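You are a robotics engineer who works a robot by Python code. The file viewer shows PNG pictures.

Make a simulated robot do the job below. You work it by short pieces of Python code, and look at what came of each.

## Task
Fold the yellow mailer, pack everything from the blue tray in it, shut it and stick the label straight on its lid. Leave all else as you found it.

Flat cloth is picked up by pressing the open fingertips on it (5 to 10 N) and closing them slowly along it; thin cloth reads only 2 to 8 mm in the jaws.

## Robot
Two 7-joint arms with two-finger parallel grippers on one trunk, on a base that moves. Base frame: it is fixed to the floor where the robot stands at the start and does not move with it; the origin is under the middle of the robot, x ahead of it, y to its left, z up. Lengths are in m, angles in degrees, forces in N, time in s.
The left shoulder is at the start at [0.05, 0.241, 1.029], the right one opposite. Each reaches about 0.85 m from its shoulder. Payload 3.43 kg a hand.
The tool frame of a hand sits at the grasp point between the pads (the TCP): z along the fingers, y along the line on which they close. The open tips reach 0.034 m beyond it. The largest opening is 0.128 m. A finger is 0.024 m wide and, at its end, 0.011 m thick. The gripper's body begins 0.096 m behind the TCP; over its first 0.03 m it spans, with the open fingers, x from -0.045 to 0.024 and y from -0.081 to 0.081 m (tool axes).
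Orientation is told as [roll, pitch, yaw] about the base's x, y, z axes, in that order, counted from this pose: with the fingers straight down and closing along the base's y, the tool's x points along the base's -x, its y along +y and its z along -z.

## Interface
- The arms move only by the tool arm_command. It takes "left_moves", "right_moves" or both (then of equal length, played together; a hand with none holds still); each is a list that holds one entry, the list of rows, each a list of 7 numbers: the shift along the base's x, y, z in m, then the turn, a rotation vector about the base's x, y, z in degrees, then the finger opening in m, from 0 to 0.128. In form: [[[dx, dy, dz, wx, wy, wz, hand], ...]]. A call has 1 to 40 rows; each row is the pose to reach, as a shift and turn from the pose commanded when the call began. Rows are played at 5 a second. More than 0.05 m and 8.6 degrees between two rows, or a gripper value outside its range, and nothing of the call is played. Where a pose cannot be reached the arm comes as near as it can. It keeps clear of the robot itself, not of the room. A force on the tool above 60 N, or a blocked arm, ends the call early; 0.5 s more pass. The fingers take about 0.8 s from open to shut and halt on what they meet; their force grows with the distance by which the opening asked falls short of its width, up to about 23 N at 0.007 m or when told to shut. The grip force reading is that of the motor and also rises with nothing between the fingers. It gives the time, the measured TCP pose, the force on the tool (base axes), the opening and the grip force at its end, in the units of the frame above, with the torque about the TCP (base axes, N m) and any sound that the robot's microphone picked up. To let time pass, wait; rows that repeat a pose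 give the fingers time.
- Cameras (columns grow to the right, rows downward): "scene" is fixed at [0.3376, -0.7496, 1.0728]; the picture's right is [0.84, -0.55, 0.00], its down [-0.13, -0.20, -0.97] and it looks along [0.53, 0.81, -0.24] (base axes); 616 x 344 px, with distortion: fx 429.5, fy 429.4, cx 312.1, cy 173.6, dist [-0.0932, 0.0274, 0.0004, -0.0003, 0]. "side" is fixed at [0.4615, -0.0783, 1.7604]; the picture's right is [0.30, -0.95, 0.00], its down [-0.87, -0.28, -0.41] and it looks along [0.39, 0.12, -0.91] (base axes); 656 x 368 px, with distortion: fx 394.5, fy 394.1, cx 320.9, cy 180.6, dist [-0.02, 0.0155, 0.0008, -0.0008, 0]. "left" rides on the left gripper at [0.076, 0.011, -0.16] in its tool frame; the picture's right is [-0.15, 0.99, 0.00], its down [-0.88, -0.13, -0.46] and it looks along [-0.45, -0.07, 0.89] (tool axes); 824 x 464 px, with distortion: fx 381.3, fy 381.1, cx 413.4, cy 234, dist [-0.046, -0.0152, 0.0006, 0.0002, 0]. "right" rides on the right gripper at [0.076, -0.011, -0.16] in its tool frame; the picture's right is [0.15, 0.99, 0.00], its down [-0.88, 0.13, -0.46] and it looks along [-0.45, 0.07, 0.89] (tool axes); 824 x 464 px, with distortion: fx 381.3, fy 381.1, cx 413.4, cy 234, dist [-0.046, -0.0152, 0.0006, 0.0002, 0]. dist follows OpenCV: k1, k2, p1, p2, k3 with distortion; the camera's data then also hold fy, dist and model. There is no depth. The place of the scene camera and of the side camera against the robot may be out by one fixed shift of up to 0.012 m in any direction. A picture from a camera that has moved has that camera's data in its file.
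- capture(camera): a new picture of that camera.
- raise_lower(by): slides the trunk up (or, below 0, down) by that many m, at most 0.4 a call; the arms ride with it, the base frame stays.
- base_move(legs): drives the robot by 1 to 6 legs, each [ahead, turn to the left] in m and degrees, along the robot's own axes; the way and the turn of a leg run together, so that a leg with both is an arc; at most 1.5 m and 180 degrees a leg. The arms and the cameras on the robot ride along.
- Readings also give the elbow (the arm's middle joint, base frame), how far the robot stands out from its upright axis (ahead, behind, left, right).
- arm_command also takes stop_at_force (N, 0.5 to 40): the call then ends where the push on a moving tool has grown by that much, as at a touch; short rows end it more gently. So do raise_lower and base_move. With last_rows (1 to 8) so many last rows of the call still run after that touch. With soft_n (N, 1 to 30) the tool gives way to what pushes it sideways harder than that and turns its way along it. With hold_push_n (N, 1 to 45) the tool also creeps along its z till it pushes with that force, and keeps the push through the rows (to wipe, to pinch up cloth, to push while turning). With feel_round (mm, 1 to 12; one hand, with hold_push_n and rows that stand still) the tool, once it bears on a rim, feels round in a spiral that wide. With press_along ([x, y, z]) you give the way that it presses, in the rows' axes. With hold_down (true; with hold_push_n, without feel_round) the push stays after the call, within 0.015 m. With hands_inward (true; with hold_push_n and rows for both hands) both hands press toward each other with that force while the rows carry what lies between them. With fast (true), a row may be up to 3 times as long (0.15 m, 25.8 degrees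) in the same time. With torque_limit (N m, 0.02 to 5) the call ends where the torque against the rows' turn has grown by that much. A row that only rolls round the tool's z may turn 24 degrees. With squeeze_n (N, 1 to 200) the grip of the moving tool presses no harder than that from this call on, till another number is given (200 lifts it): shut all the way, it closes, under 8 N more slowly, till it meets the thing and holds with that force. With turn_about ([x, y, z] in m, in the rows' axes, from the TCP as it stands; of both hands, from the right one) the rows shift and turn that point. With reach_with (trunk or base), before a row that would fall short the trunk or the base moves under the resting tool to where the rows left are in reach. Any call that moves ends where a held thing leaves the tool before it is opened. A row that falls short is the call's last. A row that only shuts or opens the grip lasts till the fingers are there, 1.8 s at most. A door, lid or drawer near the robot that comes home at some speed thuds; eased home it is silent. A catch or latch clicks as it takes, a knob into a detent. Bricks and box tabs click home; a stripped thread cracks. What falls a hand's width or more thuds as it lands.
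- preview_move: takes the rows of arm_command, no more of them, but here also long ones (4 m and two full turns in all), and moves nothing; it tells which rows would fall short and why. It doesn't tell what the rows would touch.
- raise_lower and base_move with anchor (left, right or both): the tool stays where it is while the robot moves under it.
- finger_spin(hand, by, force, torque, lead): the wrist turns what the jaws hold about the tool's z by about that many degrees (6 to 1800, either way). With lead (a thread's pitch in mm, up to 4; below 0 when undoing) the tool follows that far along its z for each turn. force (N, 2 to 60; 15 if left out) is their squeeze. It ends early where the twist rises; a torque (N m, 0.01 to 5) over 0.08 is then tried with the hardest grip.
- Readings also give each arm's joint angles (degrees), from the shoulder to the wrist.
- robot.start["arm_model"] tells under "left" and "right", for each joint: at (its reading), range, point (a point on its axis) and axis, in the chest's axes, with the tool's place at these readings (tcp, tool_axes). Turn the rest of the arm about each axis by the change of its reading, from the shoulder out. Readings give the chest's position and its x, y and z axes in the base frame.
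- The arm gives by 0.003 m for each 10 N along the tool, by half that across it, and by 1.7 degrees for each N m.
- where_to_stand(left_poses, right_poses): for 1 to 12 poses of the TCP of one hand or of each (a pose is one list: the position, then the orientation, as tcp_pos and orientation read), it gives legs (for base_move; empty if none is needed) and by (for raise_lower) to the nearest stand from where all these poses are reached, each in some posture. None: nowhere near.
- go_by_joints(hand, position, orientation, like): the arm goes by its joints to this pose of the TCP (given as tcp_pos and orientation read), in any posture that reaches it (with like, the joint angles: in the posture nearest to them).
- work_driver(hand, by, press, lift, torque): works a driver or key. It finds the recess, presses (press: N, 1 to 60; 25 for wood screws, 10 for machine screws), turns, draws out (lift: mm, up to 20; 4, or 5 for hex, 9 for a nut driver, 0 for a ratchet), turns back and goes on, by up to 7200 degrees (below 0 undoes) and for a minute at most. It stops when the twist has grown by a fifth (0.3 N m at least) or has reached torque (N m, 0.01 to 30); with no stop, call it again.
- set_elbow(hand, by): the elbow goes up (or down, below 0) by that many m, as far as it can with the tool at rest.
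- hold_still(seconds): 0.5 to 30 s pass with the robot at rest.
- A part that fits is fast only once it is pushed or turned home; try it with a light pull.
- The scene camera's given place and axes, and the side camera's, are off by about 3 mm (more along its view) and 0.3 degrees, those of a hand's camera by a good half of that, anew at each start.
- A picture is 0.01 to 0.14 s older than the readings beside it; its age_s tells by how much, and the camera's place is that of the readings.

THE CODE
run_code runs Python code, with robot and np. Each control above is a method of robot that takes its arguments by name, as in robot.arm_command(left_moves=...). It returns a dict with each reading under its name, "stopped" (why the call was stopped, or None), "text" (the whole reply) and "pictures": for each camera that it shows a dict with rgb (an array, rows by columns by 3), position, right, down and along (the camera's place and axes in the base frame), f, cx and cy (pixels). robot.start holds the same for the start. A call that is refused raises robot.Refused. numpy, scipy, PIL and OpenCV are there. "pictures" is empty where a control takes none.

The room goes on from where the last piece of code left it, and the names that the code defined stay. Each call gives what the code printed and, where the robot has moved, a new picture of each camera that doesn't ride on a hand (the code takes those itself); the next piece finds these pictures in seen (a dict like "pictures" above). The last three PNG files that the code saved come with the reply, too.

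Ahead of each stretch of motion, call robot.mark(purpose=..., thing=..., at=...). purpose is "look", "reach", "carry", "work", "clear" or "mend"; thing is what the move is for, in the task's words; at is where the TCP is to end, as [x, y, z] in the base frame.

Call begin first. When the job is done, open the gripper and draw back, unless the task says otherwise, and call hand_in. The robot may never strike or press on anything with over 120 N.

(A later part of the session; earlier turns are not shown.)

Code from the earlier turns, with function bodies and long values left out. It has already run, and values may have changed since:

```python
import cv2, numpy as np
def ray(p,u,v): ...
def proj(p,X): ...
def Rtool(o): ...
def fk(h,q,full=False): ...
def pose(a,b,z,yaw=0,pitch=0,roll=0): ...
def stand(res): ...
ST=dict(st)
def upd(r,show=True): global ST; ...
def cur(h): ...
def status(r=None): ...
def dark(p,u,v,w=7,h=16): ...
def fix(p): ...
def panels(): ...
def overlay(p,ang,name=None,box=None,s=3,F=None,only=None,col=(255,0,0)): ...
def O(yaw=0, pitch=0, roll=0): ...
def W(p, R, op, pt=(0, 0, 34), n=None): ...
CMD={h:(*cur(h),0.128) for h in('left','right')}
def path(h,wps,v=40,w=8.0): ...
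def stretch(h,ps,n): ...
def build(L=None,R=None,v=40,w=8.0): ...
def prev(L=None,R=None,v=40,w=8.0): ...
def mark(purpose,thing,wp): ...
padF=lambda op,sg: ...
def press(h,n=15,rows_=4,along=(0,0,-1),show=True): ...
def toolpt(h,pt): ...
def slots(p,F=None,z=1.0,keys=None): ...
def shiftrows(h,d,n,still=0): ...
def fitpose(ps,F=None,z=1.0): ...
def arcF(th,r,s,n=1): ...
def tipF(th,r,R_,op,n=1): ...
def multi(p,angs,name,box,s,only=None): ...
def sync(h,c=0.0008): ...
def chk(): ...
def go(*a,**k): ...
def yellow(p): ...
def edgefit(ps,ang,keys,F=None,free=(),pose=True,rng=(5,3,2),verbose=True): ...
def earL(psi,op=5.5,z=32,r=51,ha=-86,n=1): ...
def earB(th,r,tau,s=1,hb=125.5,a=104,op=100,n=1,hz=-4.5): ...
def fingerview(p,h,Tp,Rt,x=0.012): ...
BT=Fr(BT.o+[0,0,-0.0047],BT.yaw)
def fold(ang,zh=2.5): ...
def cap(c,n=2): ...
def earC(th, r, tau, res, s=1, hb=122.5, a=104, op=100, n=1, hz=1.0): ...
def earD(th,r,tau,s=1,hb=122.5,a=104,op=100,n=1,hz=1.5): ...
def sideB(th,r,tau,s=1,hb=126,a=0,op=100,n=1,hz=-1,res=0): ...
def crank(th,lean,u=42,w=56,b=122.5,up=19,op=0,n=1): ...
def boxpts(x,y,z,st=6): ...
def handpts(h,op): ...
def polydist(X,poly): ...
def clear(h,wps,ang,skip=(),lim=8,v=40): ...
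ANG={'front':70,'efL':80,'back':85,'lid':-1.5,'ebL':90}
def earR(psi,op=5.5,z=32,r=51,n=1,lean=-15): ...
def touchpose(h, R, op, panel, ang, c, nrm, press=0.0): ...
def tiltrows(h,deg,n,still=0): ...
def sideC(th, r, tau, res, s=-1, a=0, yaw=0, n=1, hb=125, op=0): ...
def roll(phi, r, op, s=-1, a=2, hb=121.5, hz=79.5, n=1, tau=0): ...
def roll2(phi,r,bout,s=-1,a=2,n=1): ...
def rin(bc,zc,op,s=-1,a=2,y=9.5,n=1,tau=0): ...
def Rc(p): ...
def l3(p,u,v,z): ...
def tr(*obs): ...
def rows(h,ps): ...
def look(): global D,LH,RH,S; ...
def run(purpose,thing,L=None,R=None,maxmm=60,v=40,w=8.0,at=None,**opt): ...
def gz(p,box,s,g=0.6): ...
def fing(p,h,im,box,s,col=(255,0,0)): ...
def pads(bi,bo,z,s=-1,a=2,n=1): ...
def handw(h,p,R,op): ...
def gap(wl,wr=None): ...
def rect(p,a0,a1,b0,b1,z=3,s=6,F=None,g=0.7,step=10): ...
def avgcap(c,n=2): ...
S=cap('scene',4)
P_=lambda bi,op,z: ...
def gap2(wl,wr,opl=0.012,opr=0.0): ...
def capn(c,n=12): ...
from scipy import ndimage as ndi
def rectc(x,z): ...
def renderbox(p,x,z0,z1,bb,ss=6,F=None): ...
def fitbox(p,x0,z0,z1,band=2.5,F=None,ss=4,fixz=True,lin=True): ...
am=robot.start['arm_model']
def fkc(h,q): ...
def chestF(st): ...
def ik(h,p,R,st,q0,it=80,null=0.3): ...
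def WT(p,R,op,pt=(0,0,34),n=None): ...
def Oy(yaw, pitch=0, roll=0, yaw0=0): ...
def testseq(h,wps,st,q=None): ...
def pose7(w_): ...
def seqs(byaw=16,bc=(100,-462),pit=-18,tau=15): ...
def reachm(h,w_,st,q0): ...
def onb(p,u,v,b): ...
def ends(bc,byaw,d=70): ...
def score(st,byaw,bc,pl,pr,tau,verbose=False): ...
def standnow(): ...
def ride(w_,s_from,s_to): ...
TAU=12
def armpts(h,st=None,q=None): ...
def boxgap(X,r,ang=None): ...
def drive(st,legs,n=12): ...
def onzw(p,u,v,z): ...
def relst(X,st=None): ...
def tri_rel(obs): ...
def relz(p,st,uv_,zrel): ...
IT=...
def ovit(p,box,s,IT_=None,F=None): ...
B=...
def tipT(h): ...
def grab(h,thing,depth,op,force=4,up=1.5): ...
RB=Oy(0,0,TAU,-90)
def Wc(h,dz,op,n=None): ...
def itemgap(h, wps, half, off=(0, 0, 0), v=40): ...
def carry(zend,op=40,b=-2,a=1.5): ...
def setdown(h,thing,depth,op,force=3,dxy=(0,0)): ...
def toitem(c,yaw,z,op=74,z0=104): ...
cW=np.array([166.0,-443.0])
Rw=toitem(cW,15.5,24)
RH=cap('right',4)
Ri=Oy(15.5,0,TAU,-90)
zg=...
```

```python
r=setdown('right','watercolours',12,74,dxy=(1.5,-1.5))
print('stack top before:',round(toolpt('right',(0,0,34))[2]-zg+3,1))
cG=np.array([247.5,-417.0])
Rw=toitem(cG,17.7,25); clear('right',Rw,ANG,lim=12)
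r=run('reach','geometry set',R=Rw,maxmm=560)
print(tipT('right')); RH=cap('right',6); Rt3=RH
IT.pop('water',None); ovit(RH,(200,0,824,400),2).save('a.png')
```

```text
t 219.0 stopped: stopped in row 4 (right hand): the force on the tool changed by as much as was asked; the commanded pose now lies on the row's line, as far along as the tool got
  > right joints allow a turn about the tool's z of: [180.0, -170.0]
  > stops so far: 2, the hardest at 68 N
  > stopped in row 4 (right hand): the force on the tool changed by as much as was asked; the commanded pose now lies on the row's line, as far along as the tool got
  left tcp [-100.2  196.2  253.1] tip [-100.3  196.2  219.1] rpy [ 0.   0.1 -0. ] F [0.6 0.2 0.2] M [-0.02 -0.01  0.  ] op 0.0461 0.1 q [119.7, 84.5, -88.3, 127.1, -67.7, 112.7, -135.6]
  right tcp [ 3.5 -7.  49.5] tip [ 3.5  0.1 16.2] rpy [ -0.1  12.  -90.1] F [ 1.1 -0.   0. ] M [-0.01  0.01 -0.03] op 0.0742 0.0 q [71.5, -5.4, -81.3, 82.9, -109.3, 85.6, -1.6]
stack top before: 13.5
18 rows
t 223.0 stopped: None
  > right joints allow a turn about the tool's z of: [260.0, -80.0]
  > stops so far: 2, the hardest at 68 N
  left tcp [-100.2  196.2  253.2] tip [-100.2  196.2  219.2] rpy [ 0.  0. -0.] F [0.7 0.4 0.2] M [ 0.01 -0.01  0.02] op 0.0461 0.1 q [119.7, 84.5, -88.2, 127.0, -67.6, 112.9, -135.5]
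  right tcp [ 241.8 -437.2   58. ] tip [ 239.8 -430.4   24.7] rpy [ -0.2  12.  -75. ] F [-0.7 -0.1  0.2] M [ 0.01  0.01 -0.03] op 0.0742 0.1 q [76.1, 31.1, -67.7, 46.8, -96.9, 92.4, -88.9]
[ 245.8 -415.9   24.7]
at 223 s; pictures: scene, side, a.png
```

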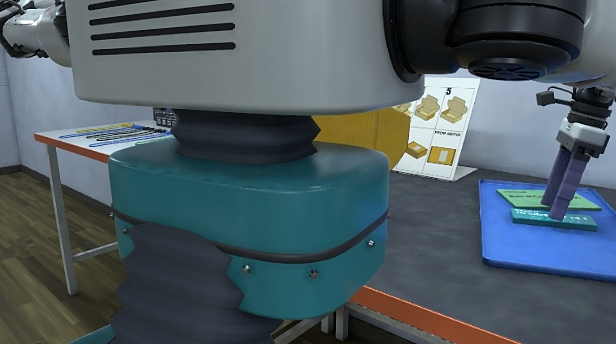

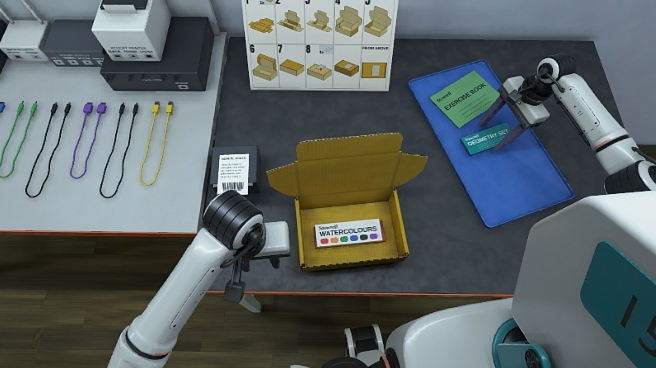

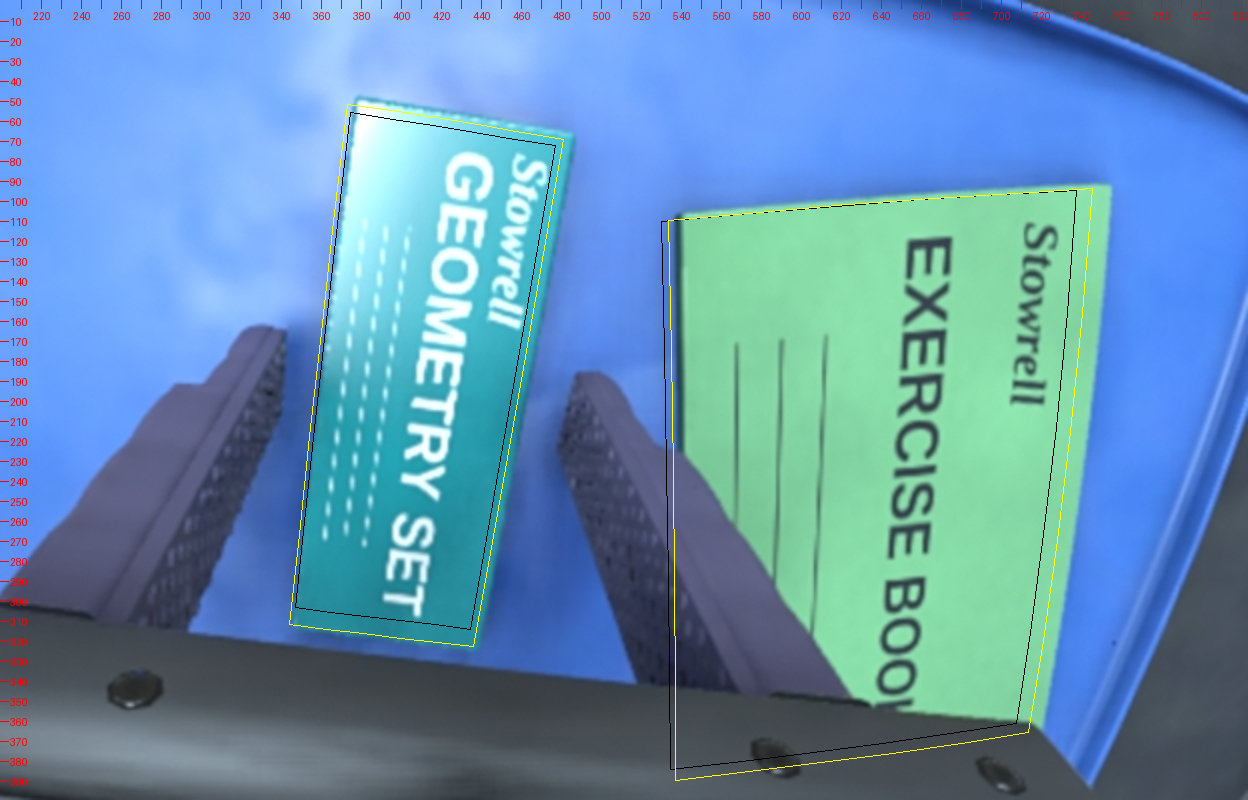

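```python
def lT(p,u,v,z):
    o,d=ray(p,u,v); zz=BT.o[2]+z/1000; return (BT.l(o+d*(zz-o[2])/d[2])*1000).round(1)
def edgeline(p,P0,P1,z,ch,half=7):
    # sub-pixel edge between two BT points, on the plane z
    P0,P1=np.array(P0,float),np.array(P1,float); e=(P1-P0)/np.linalg.norm(P1-P0); nn=np.array([-e[1],e[0]]); out=[]
    im=p['rgb'].astype(np.float32); g=im@np.array(ch,np.float32)
    for t in np.linspace(0,1,25):
        s=np.arange(-half,half,0.1); Q=P0+(P1-P0)*t+s[:,None]*nn
        uv=proj(p,BT.w(np.c_[Q,np.full(len(Q),z)]/1000)).astype(np.float32)
        pr=cv2.remap(g,uv[None,:,0],uv[None,:,1],cv2.INTER_LINEAR)[0]; d=np.abs(np.gradient(ndi.gaussian_filter1d(pr,3))); i=np.argmax(d); w_=np.where(abs(np.arange(len(d))-i)<10,d,0); out.append((Q*w_[:,None]).sum(0)/w_.sum())
    return np.array(out)
for z_ in(9,11):
    FL,RL_c=lT(Rt3,541,106,z_),lT(Rt3,755,92,z_)
    n1=edgeline(Rt3,lT(Rt3,541,115,z_)[:2],lT(Rt3,542,215,z_)[:2],z_,(0,1,0)); n2=edgeline(Rt3,lT(Rt3,754,105,z_)[:2],lT(Rt3,724,340,z_)[:2],z_,(0,1,-1))
    e=np.linalg.svd(n2-n2.mean(0))[2]; print(z_,FL,RL_c,'width',abs((n1.mean(0)-n2.mean(0))@e[1]).round(1),'yaw',np.degrees(np.arctan(e[1][1]/e[1][0])).round(1))
for z_ in(15,17):
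    n1=edgeline(Rt3,lT(Rt3,374,70,z_)[:2],lT(Rt3,349,295,z_)[:2],z_,(0,1,-1),4); n2=edgeline(Rt3,lT(Rt3,483,85,z_)[:2],lT(Rt3,441,310,z_)[:2],z_,(0,1,-1),4)
    e=np.linalg.svd(n2-n2.mean(0))[2]; print('geo',z_,abs((n1.mean(0)-n2.mean(0))@e[1]).round(1),np.linalg.norm(lT(Rt3,377,48,z_)-lT(Rt3,346,313,z_)).round(1))
Ri=Oy(17.7,0,TAU,-90)
r=run('reach','geometry set',R=[WT((249,-418,5.3),Ri,73,n=2),WT((249,-418,5.3),Ri,40,n=1)])
print(tipT('right'))
if 0.052<ST['right_opening']<0.06 and ST['right_finger_force']>15:
    zg=tipT('right')[2]
    r=run('carry','geometry set',R=carry(zg+22.5+8,b=0,a=5),maxmm=560)
    look()
```

```text
9 [ 290.6 -340.4    9. ] [ 403.6 -271.5    9. ] width 133.0 yaw 31.3
11 [ 290.  -340.9   11. ] [ 402.  -272.6   11. ] width 131.8 yaw 31.3
geo 15 59.0 152.1
geo 17 58.4 150.6
3 rows
t 224.3 stopped: None
  > right joints allow a turn about the tool's z of: [260.0, -80.0]
  > stops so far: 2, the hardest at 68 N
  left tcp [-100.2  196.2  253.1] tip [-100.3  196.2  219.1] rpy [ 0.   0.1 -0. ] F [0.  0.3 0.8] M [-0.03 -0.01 -0.02] op 0.0461 0.0 q [119.7, 84.5, -88.2, 127.0, -67.6, 112.9, -135.5]
  right tcp [ 243.3 -438.5   39. ] tip [ 241.3 -431.7    5.7] rpy [ -0.2  12.  -75. ] F [-0.1  1.   1. ] M [ 0.03  0.01 -0.02] op 0.0574 22.9 q [74.6, 30.3, -68.1, 45.0, -97.2, 90.4, -90.1]
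[ 247.4 -417.1    5.7]
19 rows
t 228.5 stopped: None
  > right joints allow a turn about the tool's z of: [180.0, -170.0]
  > stops so far: 2, the hardest at 68 N
  left tcp [-100.1  196.2  253.2] tip [-100.2  196.2  219.2] rpy [ 0.   0.1 -0. ] F [-0.1 -0.6 -0.1] M [-0.   -0.01  0.01] op 0.0461 0.1 q [119.7, 84.5, -88.2, 127.0, -67.6, 112.9, -135.5]
  right tcp [ 4.  -7.1 68.8] tip [ 4.2 -0.  35.5] rpy [  0.3  12.  -89.9] F [ 0.5  0.3 -1.8] M [0.02 0.   0.01] op 0.0574 23.5 q [74.3, -5.3, -80.8, 83.7, -107.0, 86.6, -1.0]
at 229 s; pictures: scene, side, h.png
```

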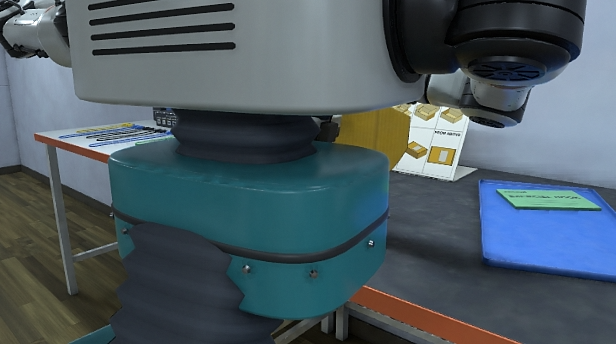

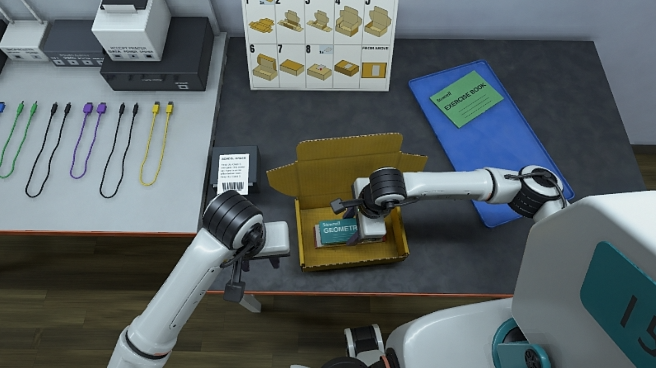

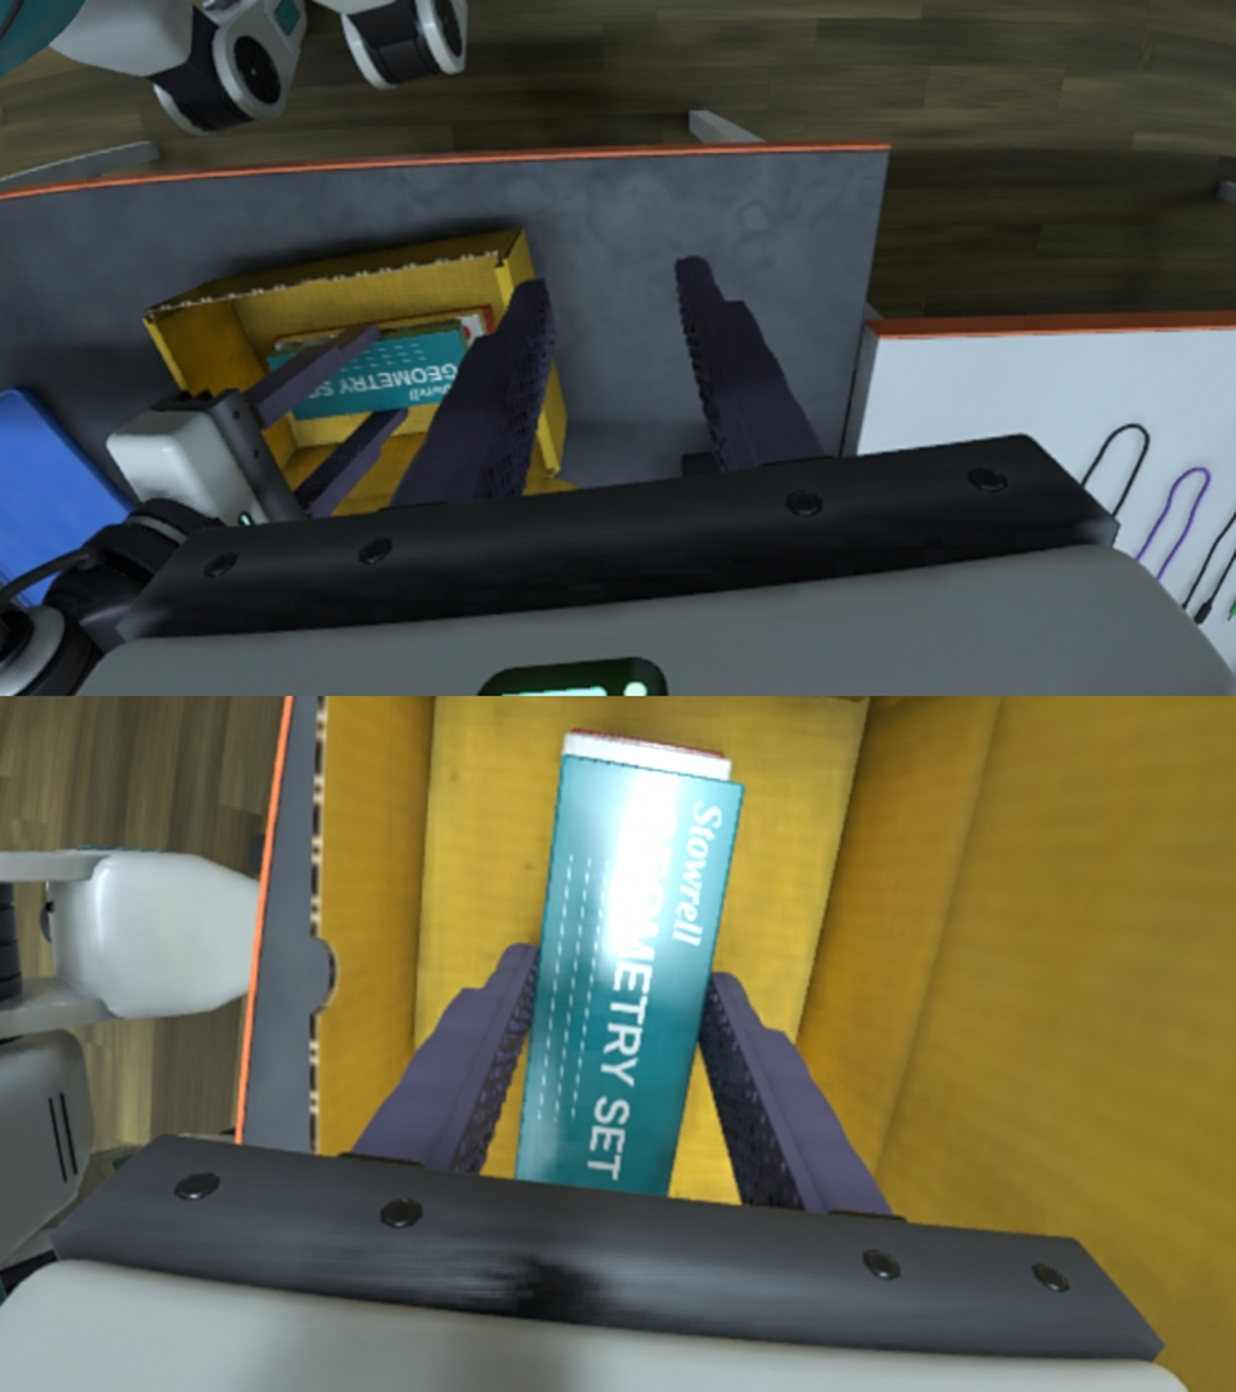

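```python
r=setdown('right','geometry set',12,74,dxy=(1.0,0))
print('stack top before:',round(toolpt('right',(0,0,34))[2]-zg+3,1))
bk0=np.array([394.0,-386.0,31.3]); bk1=np.array([123.0,-451.0,0.0])
PH=(-11,0,34)   # lower edge of the fingertips
def hookw(bk,gap,z,pit=-50,op=96,n=None):
    u=np.array([np.cos(np.radians(bk[2])),np.sin(np.radians(bk[2]))])
    return WT((*(bk[:2]+u*(65.3+gap)),z),Oy(bk[2],pit,0,-180),op,pt=PH,n=n)
Rw=[W((1,-10,75),RB,74,n=1),W((-2,-70,104),RB,74,n=2),W((5,-230,104),Oy(-10,-6,TAU,-90),80),WT((250,-400,70),Oy(28,-35,3,-165),96),hookw(bk0,13,17)]
clear('right',Rw,ANG,lim=12); prev(R=Rw)
q=ST['right_joint angles']
for w_ in Rw[-3:]+[hookw(bk0,13,3)]+[hookw(bk0+(bk1-bk0)*t,5,5) for t in(.25,.5,.75,1)]:
    q,err,mg,el=ik('right',w_['p'],w_['R'],standnow(),q); print(round(err,1),round(mg),q.round(0),el.round(0))
Dn2=cap('side',4); rect(Dn2,-40,560,-640,-200,z=12,s=2.2,F=BT,step=20).save('a.png')
```

```text
t 229.8 stopped: stopped in row 4 (right hand): the force on the tool changed by as much as was asked; the commanded pose now lies on the row's line, as far along as the tool got
  > right joints allow a turn about the tool's z of: [180.0, -170.0]
  > stops so far: 2, the hardest at 68 N
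  > stopped in row 4 (right hand): the force on the tool changed by as much as was asked; the commanded pose now lies on the row's line, as far along as the tool got
  left tcp [-100.4  196.2  253.1] tip [-100.4  196.2  219.1] rpy [ 0.   0.1 -0. ] F [-0.1 -0.3  0.4] M [ 0.    0.05 -0.01] op 0.0461 0.0 q [119.7, 84.5, -88.2, 127.0, -67.6, 112.9, -135.5]
  right tcp [ 6.5 -7.7 61.9] tip [ 6.6 -0.6 28.6] rpy [  0.2  12.  -89.9] F [ 1.  -0.7 -0.4] M [-0.01  0.04 -0.02] op 0.0743 0.0 q [73.8, -5.4, -81.3, 82.8, -107.3, 85.7, -1.6]
stack top before: 25.9
21 rows: every row is in reach
0.0 18 [ 79.  37. -73. 126. -99.  93.  10.] [ -37. -571.  296.]
0.0 47 [  65.   59.  -66.   97. -108.   59.    0.] [-121. -664.  274.]
4.0 9 [ 73.  12. -55.  11. -89.  39. -48.] [  -8. -445.  263.]
9.4 10 [ 72.  12. -55.  12. -87.  38. -49.] [ -10. -446.  254.]
0.0 47 [  63.   38.  -70.   64. -117.   33.    9.] [ -62. -580.  230.]
0.0 23 [  55.   50.  -68.   87. -141.   41.   39.] [-106. -631.  225.]
0.1 9 [  47.   58.  -64.  105. -155.   50.   58.] [-147. -665.  225.]
1.8 0 [  39.   65.  -62.  120. -164.   60.   73.] [-184. -689.  233.]
at 230 s; pictures: scene, side, a.png
```

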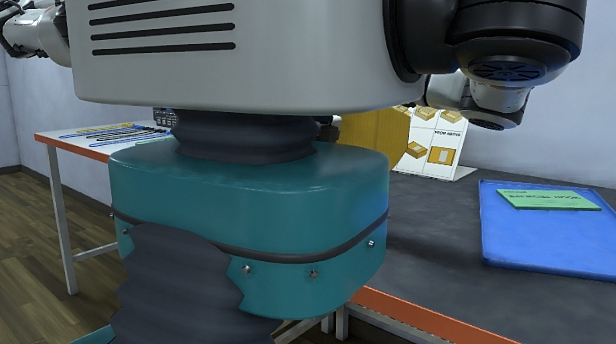

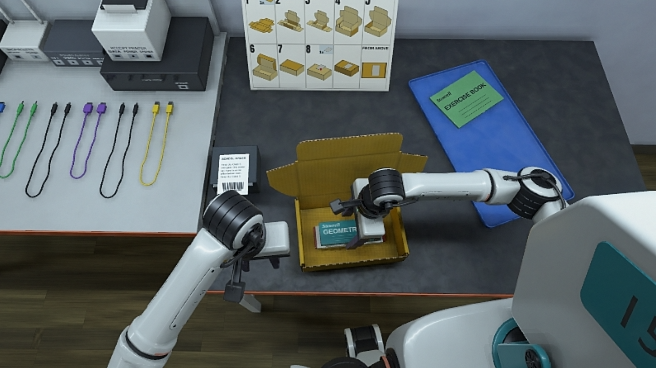

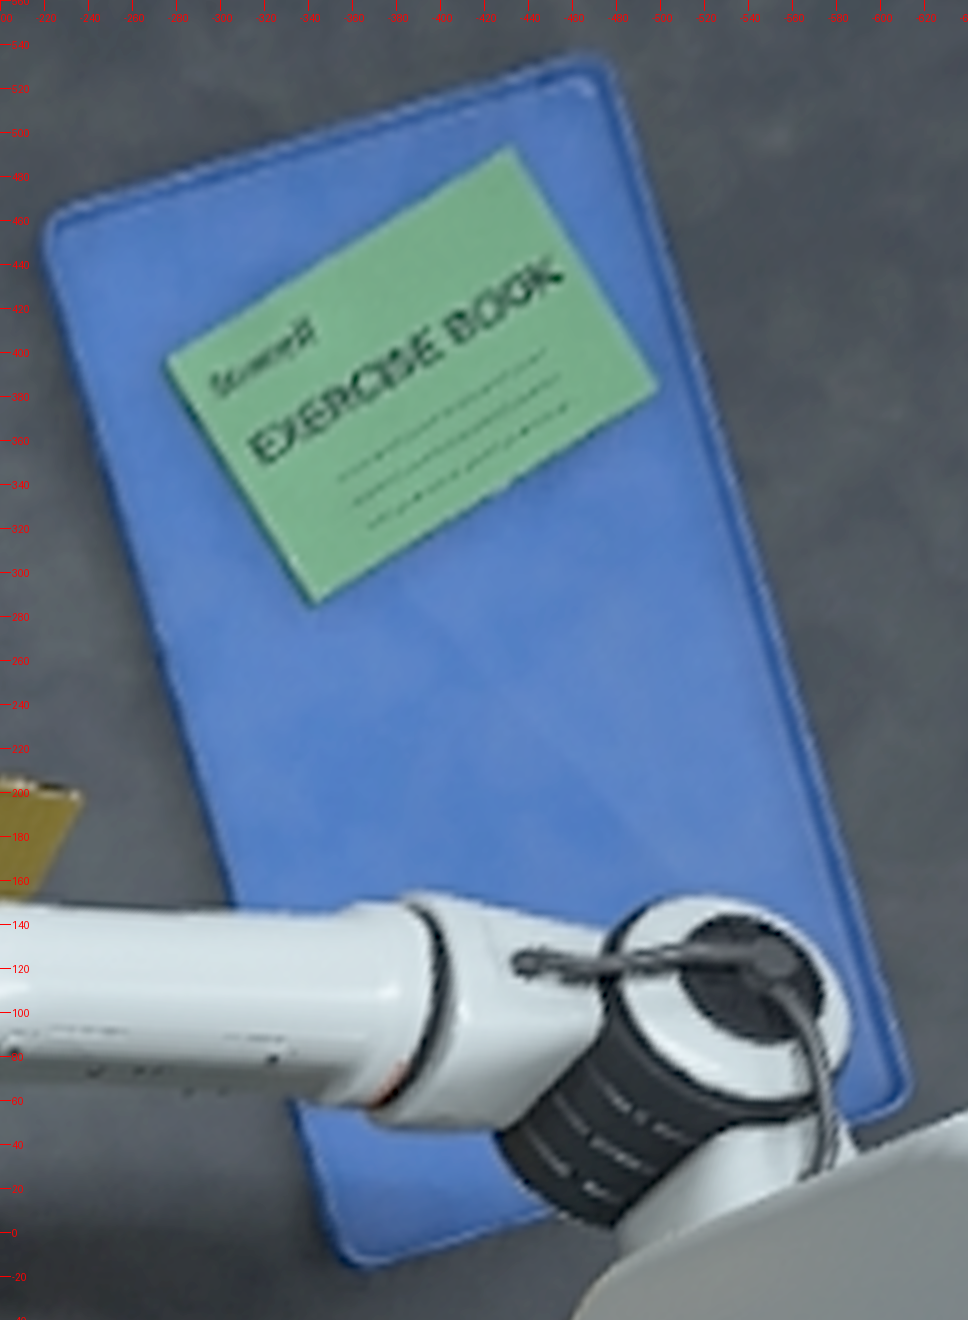

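```python
for pit in(-50,-54,-58):
    Rw=[W((1,-10,75),RB,74,n=1),W((-2,-70,104),RB,74,n=2),W((5,-230,104),Oy(-10,-6,TAU,-90),80),WT((250,-400,70),Oy(28,-35,3,-165),96),hookw(bk0,10,17,pit),hookw(bk0,10,1,pit),hookw(bk0,18,1,pit)]
    print(pit); prev(R=Rw)
    w_=hookw(bk0,10,3,pit); wr=w_['p']-w_['R'][:,2]*0.236; o,Rk=chestF(standnow()); print(' wrist dist',np.linalg.norm(wr-(o+Rk@np.array([0.05,-0.2412,0]))).round(4),ik('right',w_['p'],w_['R'],standnow(),[72,22,-55,32,-87,38,-49]))
P_=np.array(am['right']['point']); print(np.linalg.norm(P_[3]-P_[1]),np.linalg.norm(P_[5]-P_[3]))
```

```text
-50
23 rows: right hand would fall short: row 22, 23 (row 22: the arm is stretched; short by 0.013 m and 0.0 degrees; the last pose is in reach with the trunk moved by -0.05 m; with reach_with the robot looks for a place from which the rows are in reach)
 wrist dist 0.6163 (array([ 71.45617475,  12.93730822, -57.17123301,  13.08872451,
       -85.8601923 ,  37.41974171, -48.31283508]), np.float64(6.28901041640334), np.float64(11.088724506705736), array([ -10.94162974, -449.95029286,  253.49296528]))
-54
23 rows: right hand would fall short: row 23 (row 23: the arm is stretched; short by 0.007 m and 0.0 degrees; the last pose is in reach with the trunk moved by -0.05 m; with reach_with the robot looks for a place from which the rows are in reach)
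 wrist dist 0.6104 (array([ 69.30706211,  13.96971127, -52.69990373,  14.46209013,
       -83.77784386,  34.92461727, -53.6787328 ]), np.float64(0.14834928163765226), np.float64(12.462090126185366), array([ -14.46635561, -456.69805969,  244.17461675]))
-58
23 rows: every row is in reach
 wrist dist 0.606 (array([ 64.94666849,  17.57668583, -51.1024187 ,  22.63282502,
       -82.61470699,  31.36427751, -53.83263185]), np.float64(0.008246909466823691), np.float64(20.632825022789927), array([ -24.53648951, -477.14809581,  224.73486427]))
0.3106673301137408 0.300647401452266
at 230 s; pictures: scene, side
```

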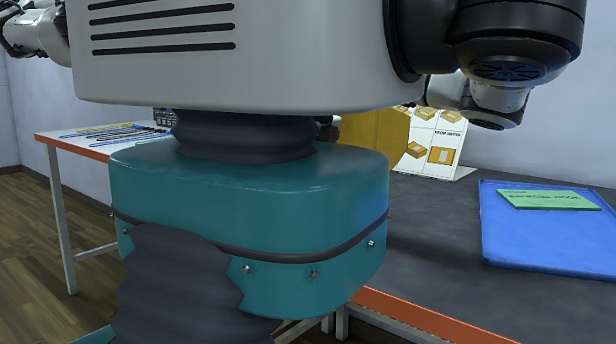

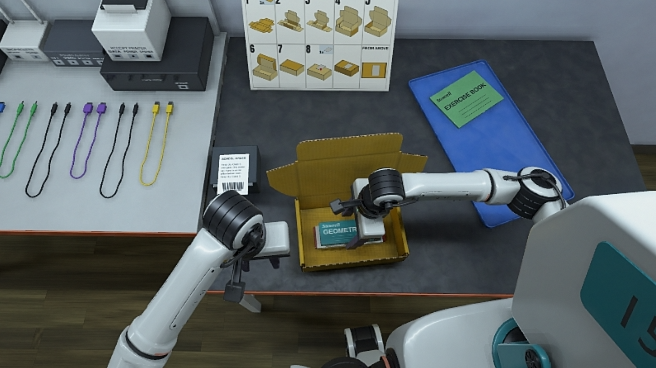

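```python
Rw=[W((2,-10,75),RB,74,n=1),W((-2,-70,104),RB,74,n=2),W((5,-230,104),Oy(-10,-8,TAU,-92),80),WT((260,-400,70),Oy(28,-42,3,-165),96),hookw(bk0,12,18,-58)]
clear('right',Rw,ANG,lim=14)
r=run('reach','exercise book',R=Rw,maxmm=620)
def ptT(h,pt):
    p,R=cur(h); return (BT.l(p+R@np.array(pt)/1000)*1000).round(1)
print(ptT('right',PH),ST['chest position']); look()
IT={'book':([*bk0,185,130.5],3.5,10)}
ovit(RH,(100,0,724,464),2).save('a.png'); ovit(S,(470,130,616,250),8).save('b.png')
```

```text
21 rows
t 234.7 stopped: None
  > right joints allow a turn about the tool's z of: [220.0, -120.0]
  > stops so far: 2, the hardest at 68 N
  left tcp [-100.2  196.1  253.2] tip [-100.2  196.1  219.2] rpy [ 0.  0. -0.] F [ 0.2 -0.2 -0.7] M [-0.   -0.01  0.03] op 0.0461 0.1 q [119.6, 84.5, -88.3, 127.1, -67.8, 112.7, -135.6]
  right tcp [ 439.1 -383.8   40.8] tip [ 464.4 -370.    22.8] rpy [ 1.000e-01  5.800e+01 -1.513e+02] F [-0.3  0.6 -0.1] M [-0.01  0.01  0.  ] op 0.0963 0.0 q [65.8, 16.5, -47.4, 21.8, -87.1, 32.9, -53.0]
  resync right [ 2.1 -2.  -4.5] 0.08
[ 462.2 -347.7   13.5] [0.4818, -0.3695, 1.1244]
at 235 s; pictures: scene, side, h.png, a.png, b.png
```

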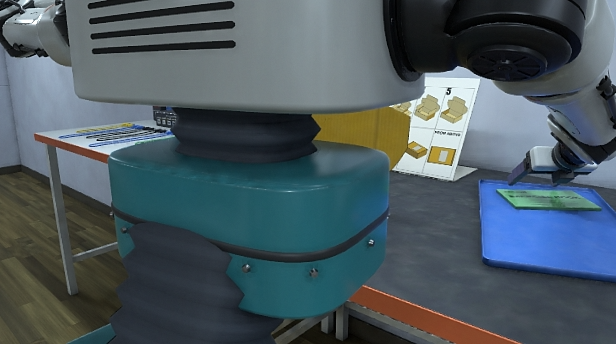

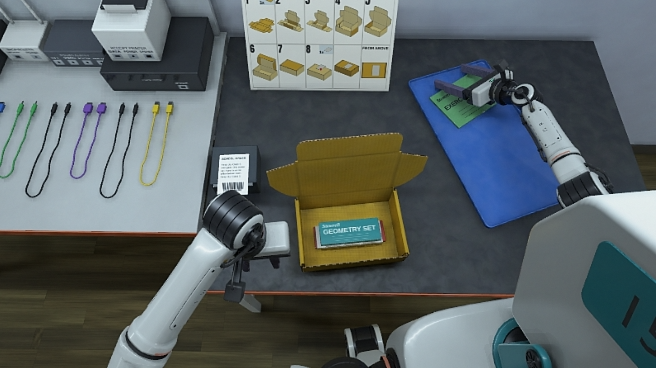

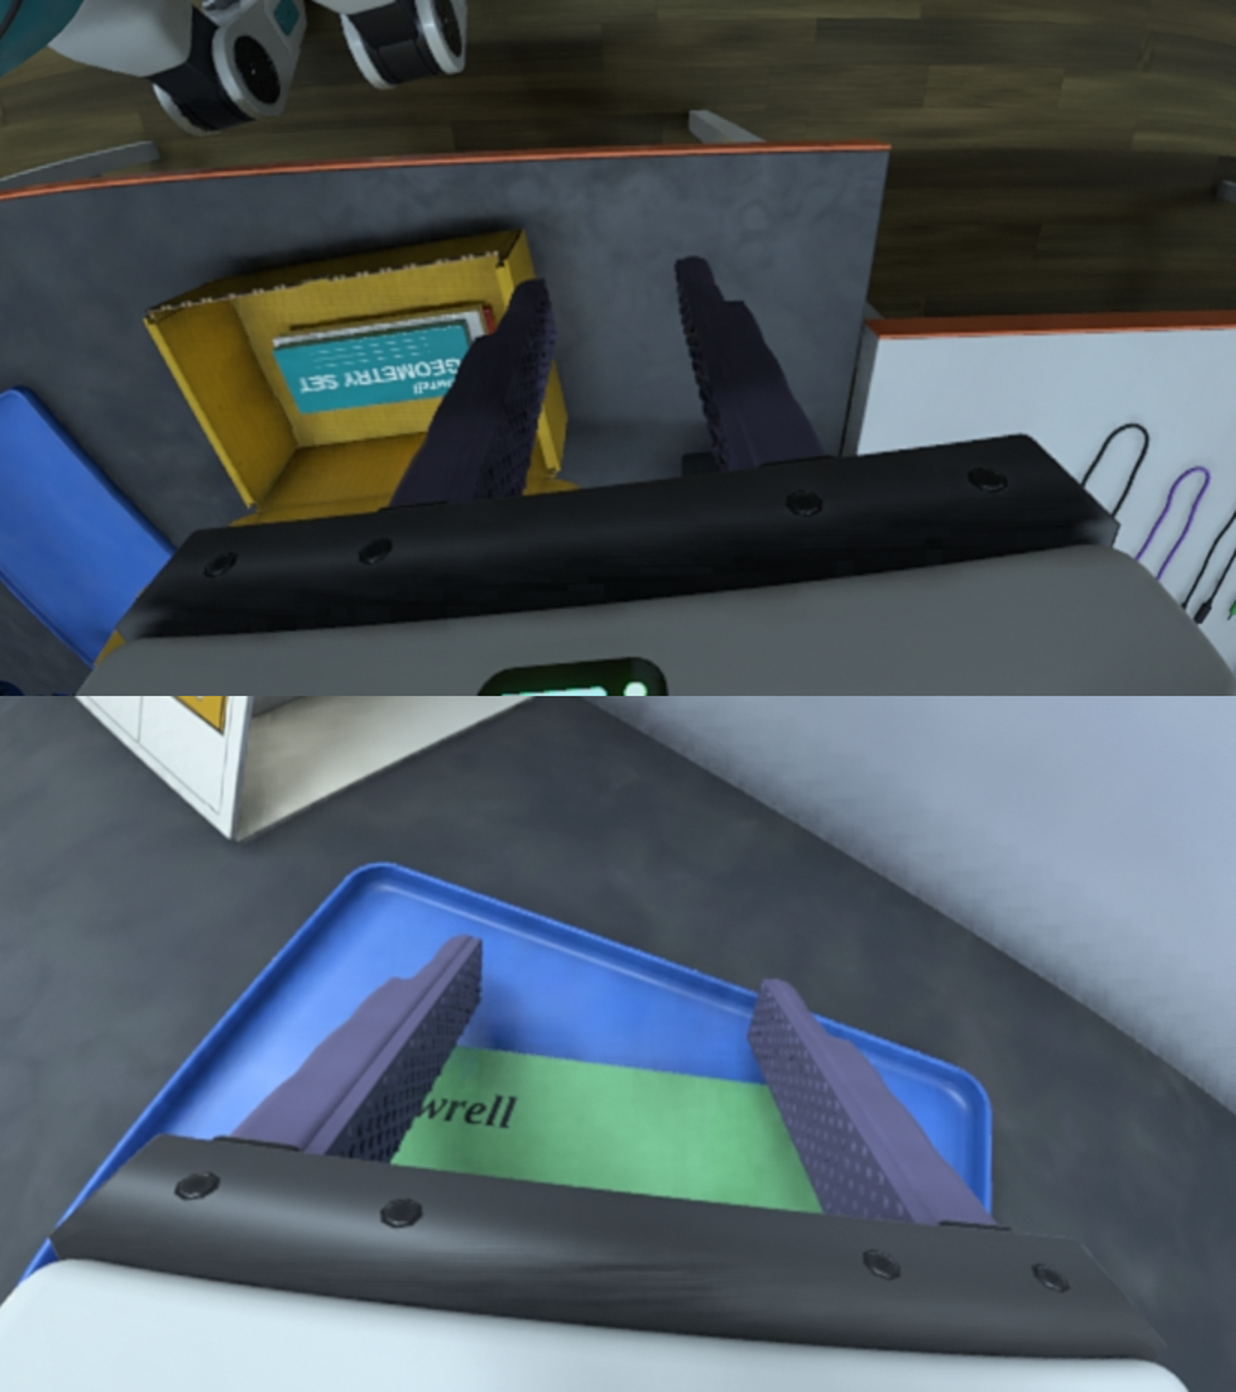

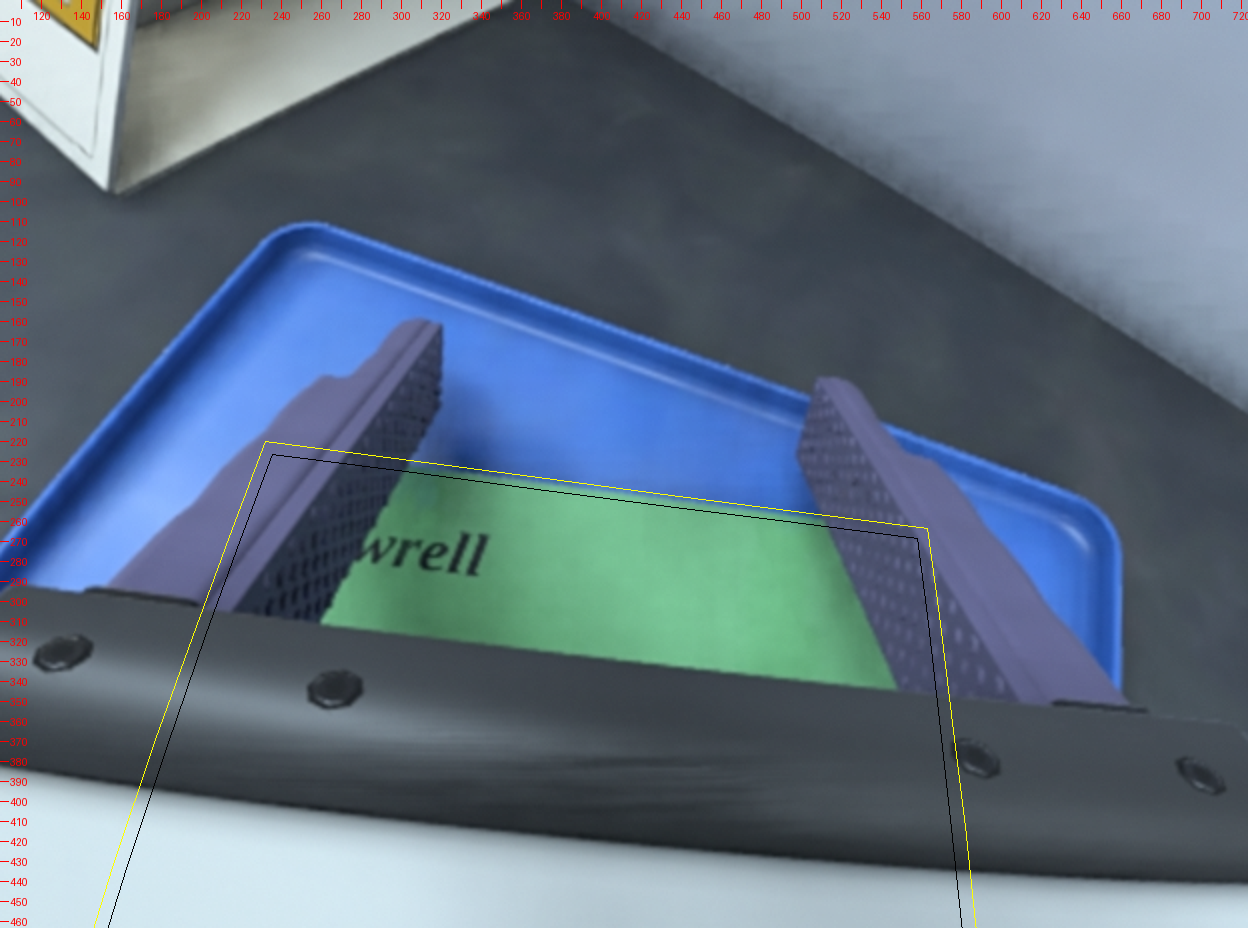

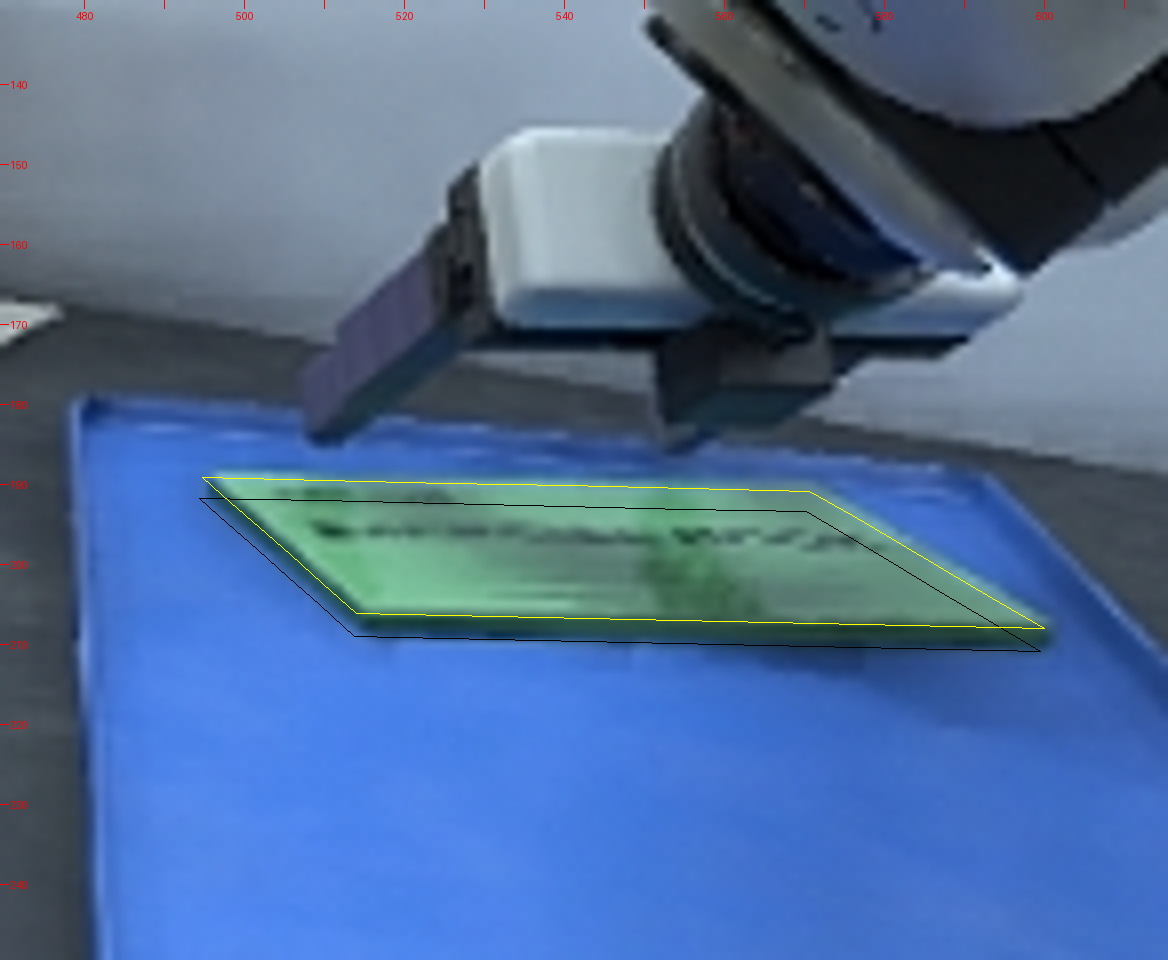

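```python
e=BT.R@np.array([-0.854,-0.52,0])*0.003; o=float(CMD['right'][2])
rws=[[e[0]*min(1,i/2),e[1]*min(1,i/2),-0.0145*i/3,0,0,0,o] for i in range(1,4)]+[[e[0],e[1],-0.0145+0.002,0,0,0,o]]
robot.mark(purpose='reach',thing='exercise book',at=[float(x) for x in CMD['right'][0]+e+[0,0,-0.009]])
r=upd(robot.arm_command(right_moves=[rws],stop_at_force=3,last_rows=1)); CMD['right']=(cur('right')[0],CMD['right'][1],o)
print(ptT('right',PH),ST['chest position']); RH=cap('right',3); S=cap('scene',4)
ovit(RH,(200,100,624,364),3).save('a.png'); ovit(S,(470,160,616,220),9).save('b.png')
```

```text
t 235.8 stopped: None
  > right joints allow a turn about the tool's z of: [220.0, -120.0]
  > stops so far: 2, the hardest at 68 N
  left tcp [-100.1  196.2  253.1] tip [-100.2  196.2  219.1] rpy [ 0.   0.1 -0. ] F [-0.2  0.4  0.2] M [-0.   -0.01  0.  ] op 0.0461 0.1 q [119.6, 84.6, -88.3, 127.1, -67.8, 112.7, -135.6]
  right tcp [ 434.9 -381.5   30.8] tip [ 460.2 -367.7   12.8] rpy [   0.    58.1 -151.3] F [ 0.4  0.4 -0.3] M [-0.01  0.04 -0.02] op 0.0963 0.0 q [64.2, 17.0, -47.4, 23.3, -86.9, 31.9, -53.0]
[ 458.  -345.6    3.5] [0.4818, -0.3694, 1.1244]
at 236 s; pictures: scene, side, a.png, b.png
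```

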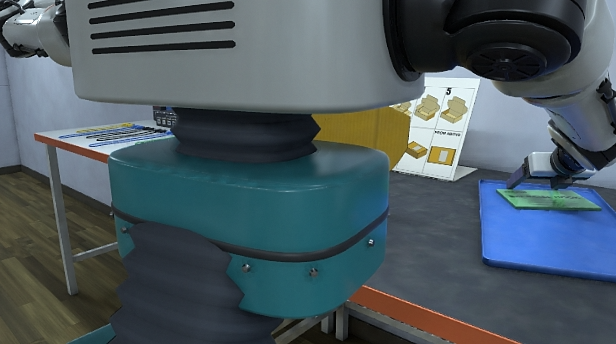

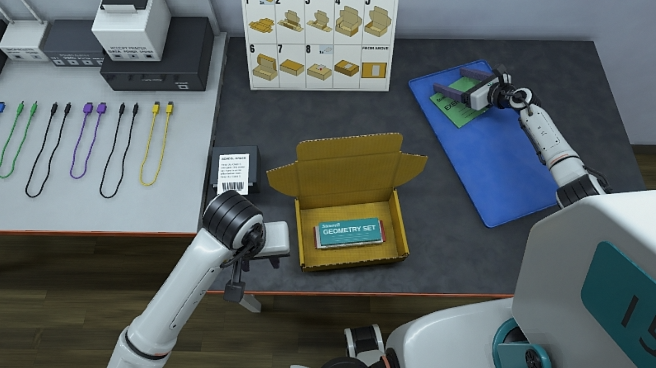

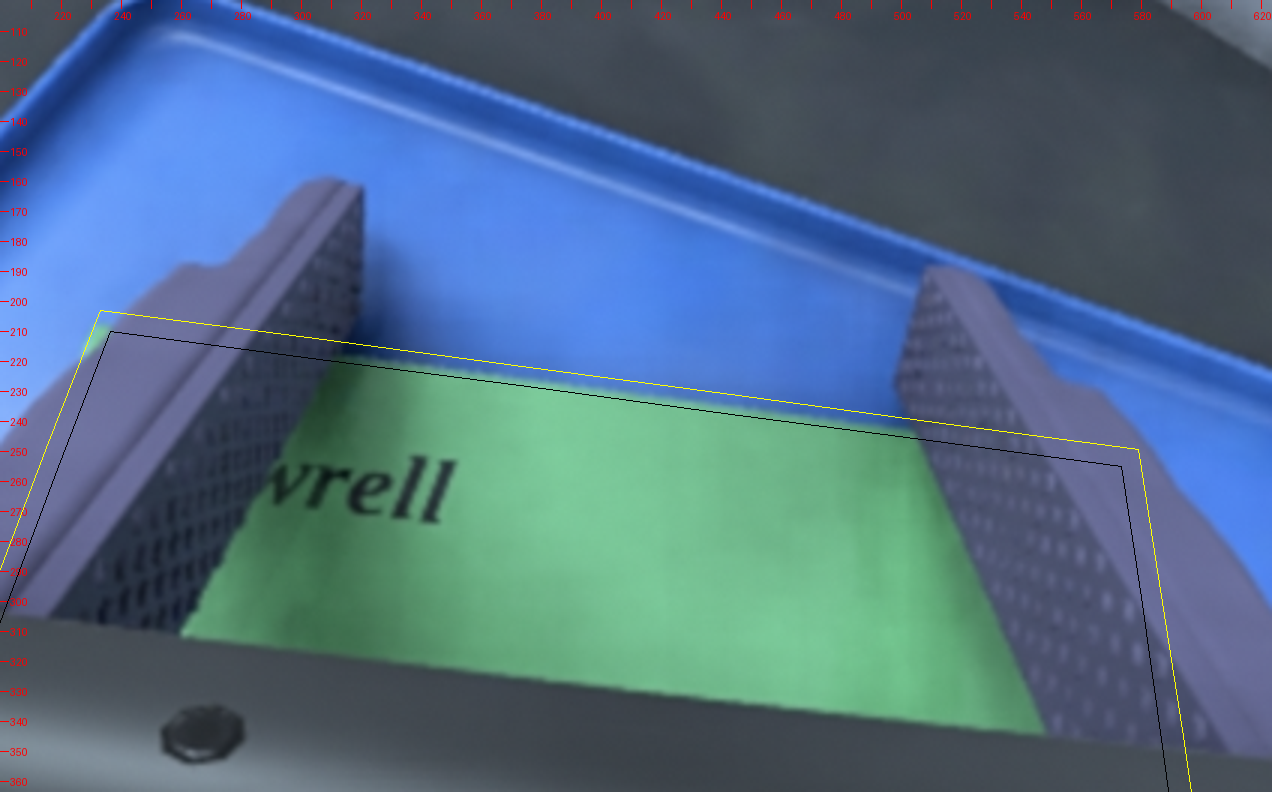

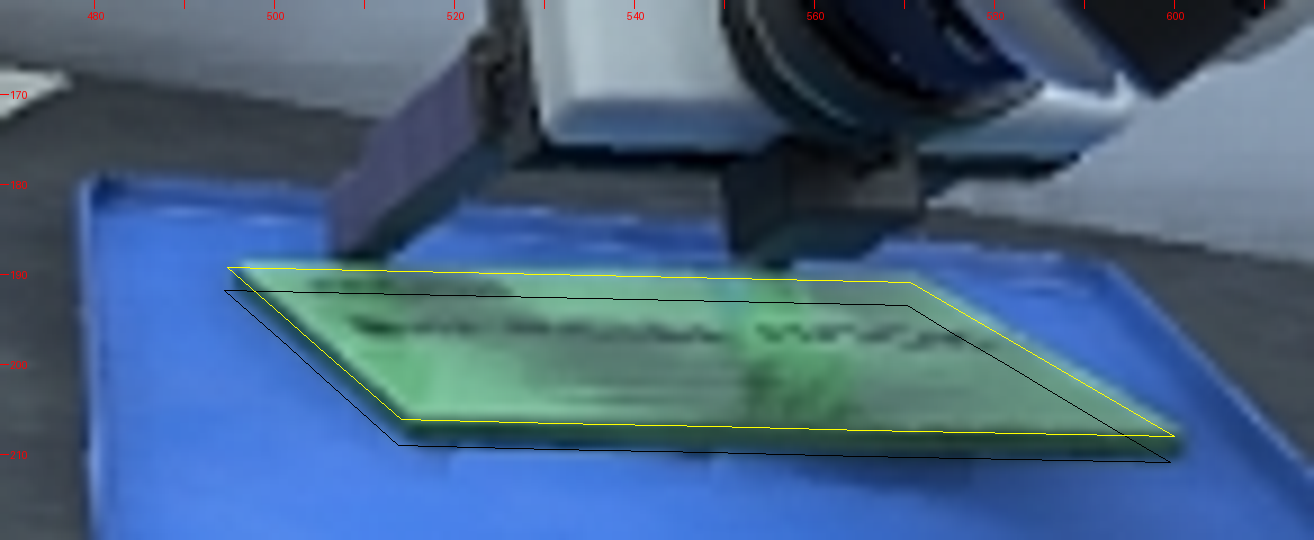

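```python
bk0=np.array([391.9,-387.3,31.5])
def dragw(t,z=2.3,n=None):
    bk=bk0+(bk1-bk0)*t
    lat=12*np.sin(np.pi*min(1,t*1.6))*(t<0.625)   # keep off the right rim at first
    bk=bk+np.array([-0.283*lat,0.959*lat,0]); pit=np.interp(t,[0,0.25,1],[-58,-46,-25])
    return hookw(bk,3.5*np.tan(np.radians(-pit)),z,pit,n=n)
Rw=[dragw(0.02,n=1),dragw(0.1,n=1),dragw(0.2,n=1),dragw(0.3,n=1)]
r=run('work','exercise book: draw it to the front of the tray',R=Rw,maxmm=120)
print(ptT('right',PH),'want',(BT.l(Rw[-1]['p']+Rw[-1]['R']@np.array(PH)/1000)*1000).round(1)); RH=cap('right',3); S=cap('scene',4); D=cap('side',3)
IT={'book':([*(bk0+(bk1-bk0)*0.3+[-3.4,11.5,0]),185,130.5],3.5,10)}
ovit(RH,(100,0,724,364),2).save('a.png'); ovit(S,(470,150,616,260),8).save('b.png'); ovit(D,(400,50,580,235),5).save('c.png')
```

```text
4 rows
t 236.9 stopped: None
  > right joints allow a turn about the tool's z of: [190.0, -200.0]
  > stops so far: 2, the hardest at 68 N
  left tcp [-100.4  196.4  251.7] tip [-100.4  196.5  217.7] rpy [0.1 0.  0.2] F [-0.4  0.3  0.2] M [-0.01  0.    0.  ] op 0.0461 0.1 q [119.6, 84.6, -88.3, 127.1, -67.7, 112.7, -135.6]
  right tcp [ 351.1 -396.9   35.6] tip [ 373.8 -389.2   11.5] rpy [   0.6   44.8 -160.5] F [ 2.  -1.   1.8] M [ 0.05 -0.02  0.03] op 0.0965 0.4 q [61.7, 37.7, -65.9, 68.5, -123.5, 43.4, 14.9]
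[ 370.4 -371.2    3.7] want [ 371.6 -369.1    2.3]
at 237 s; pictures: scene, side, a.png, b.png, c.png
```

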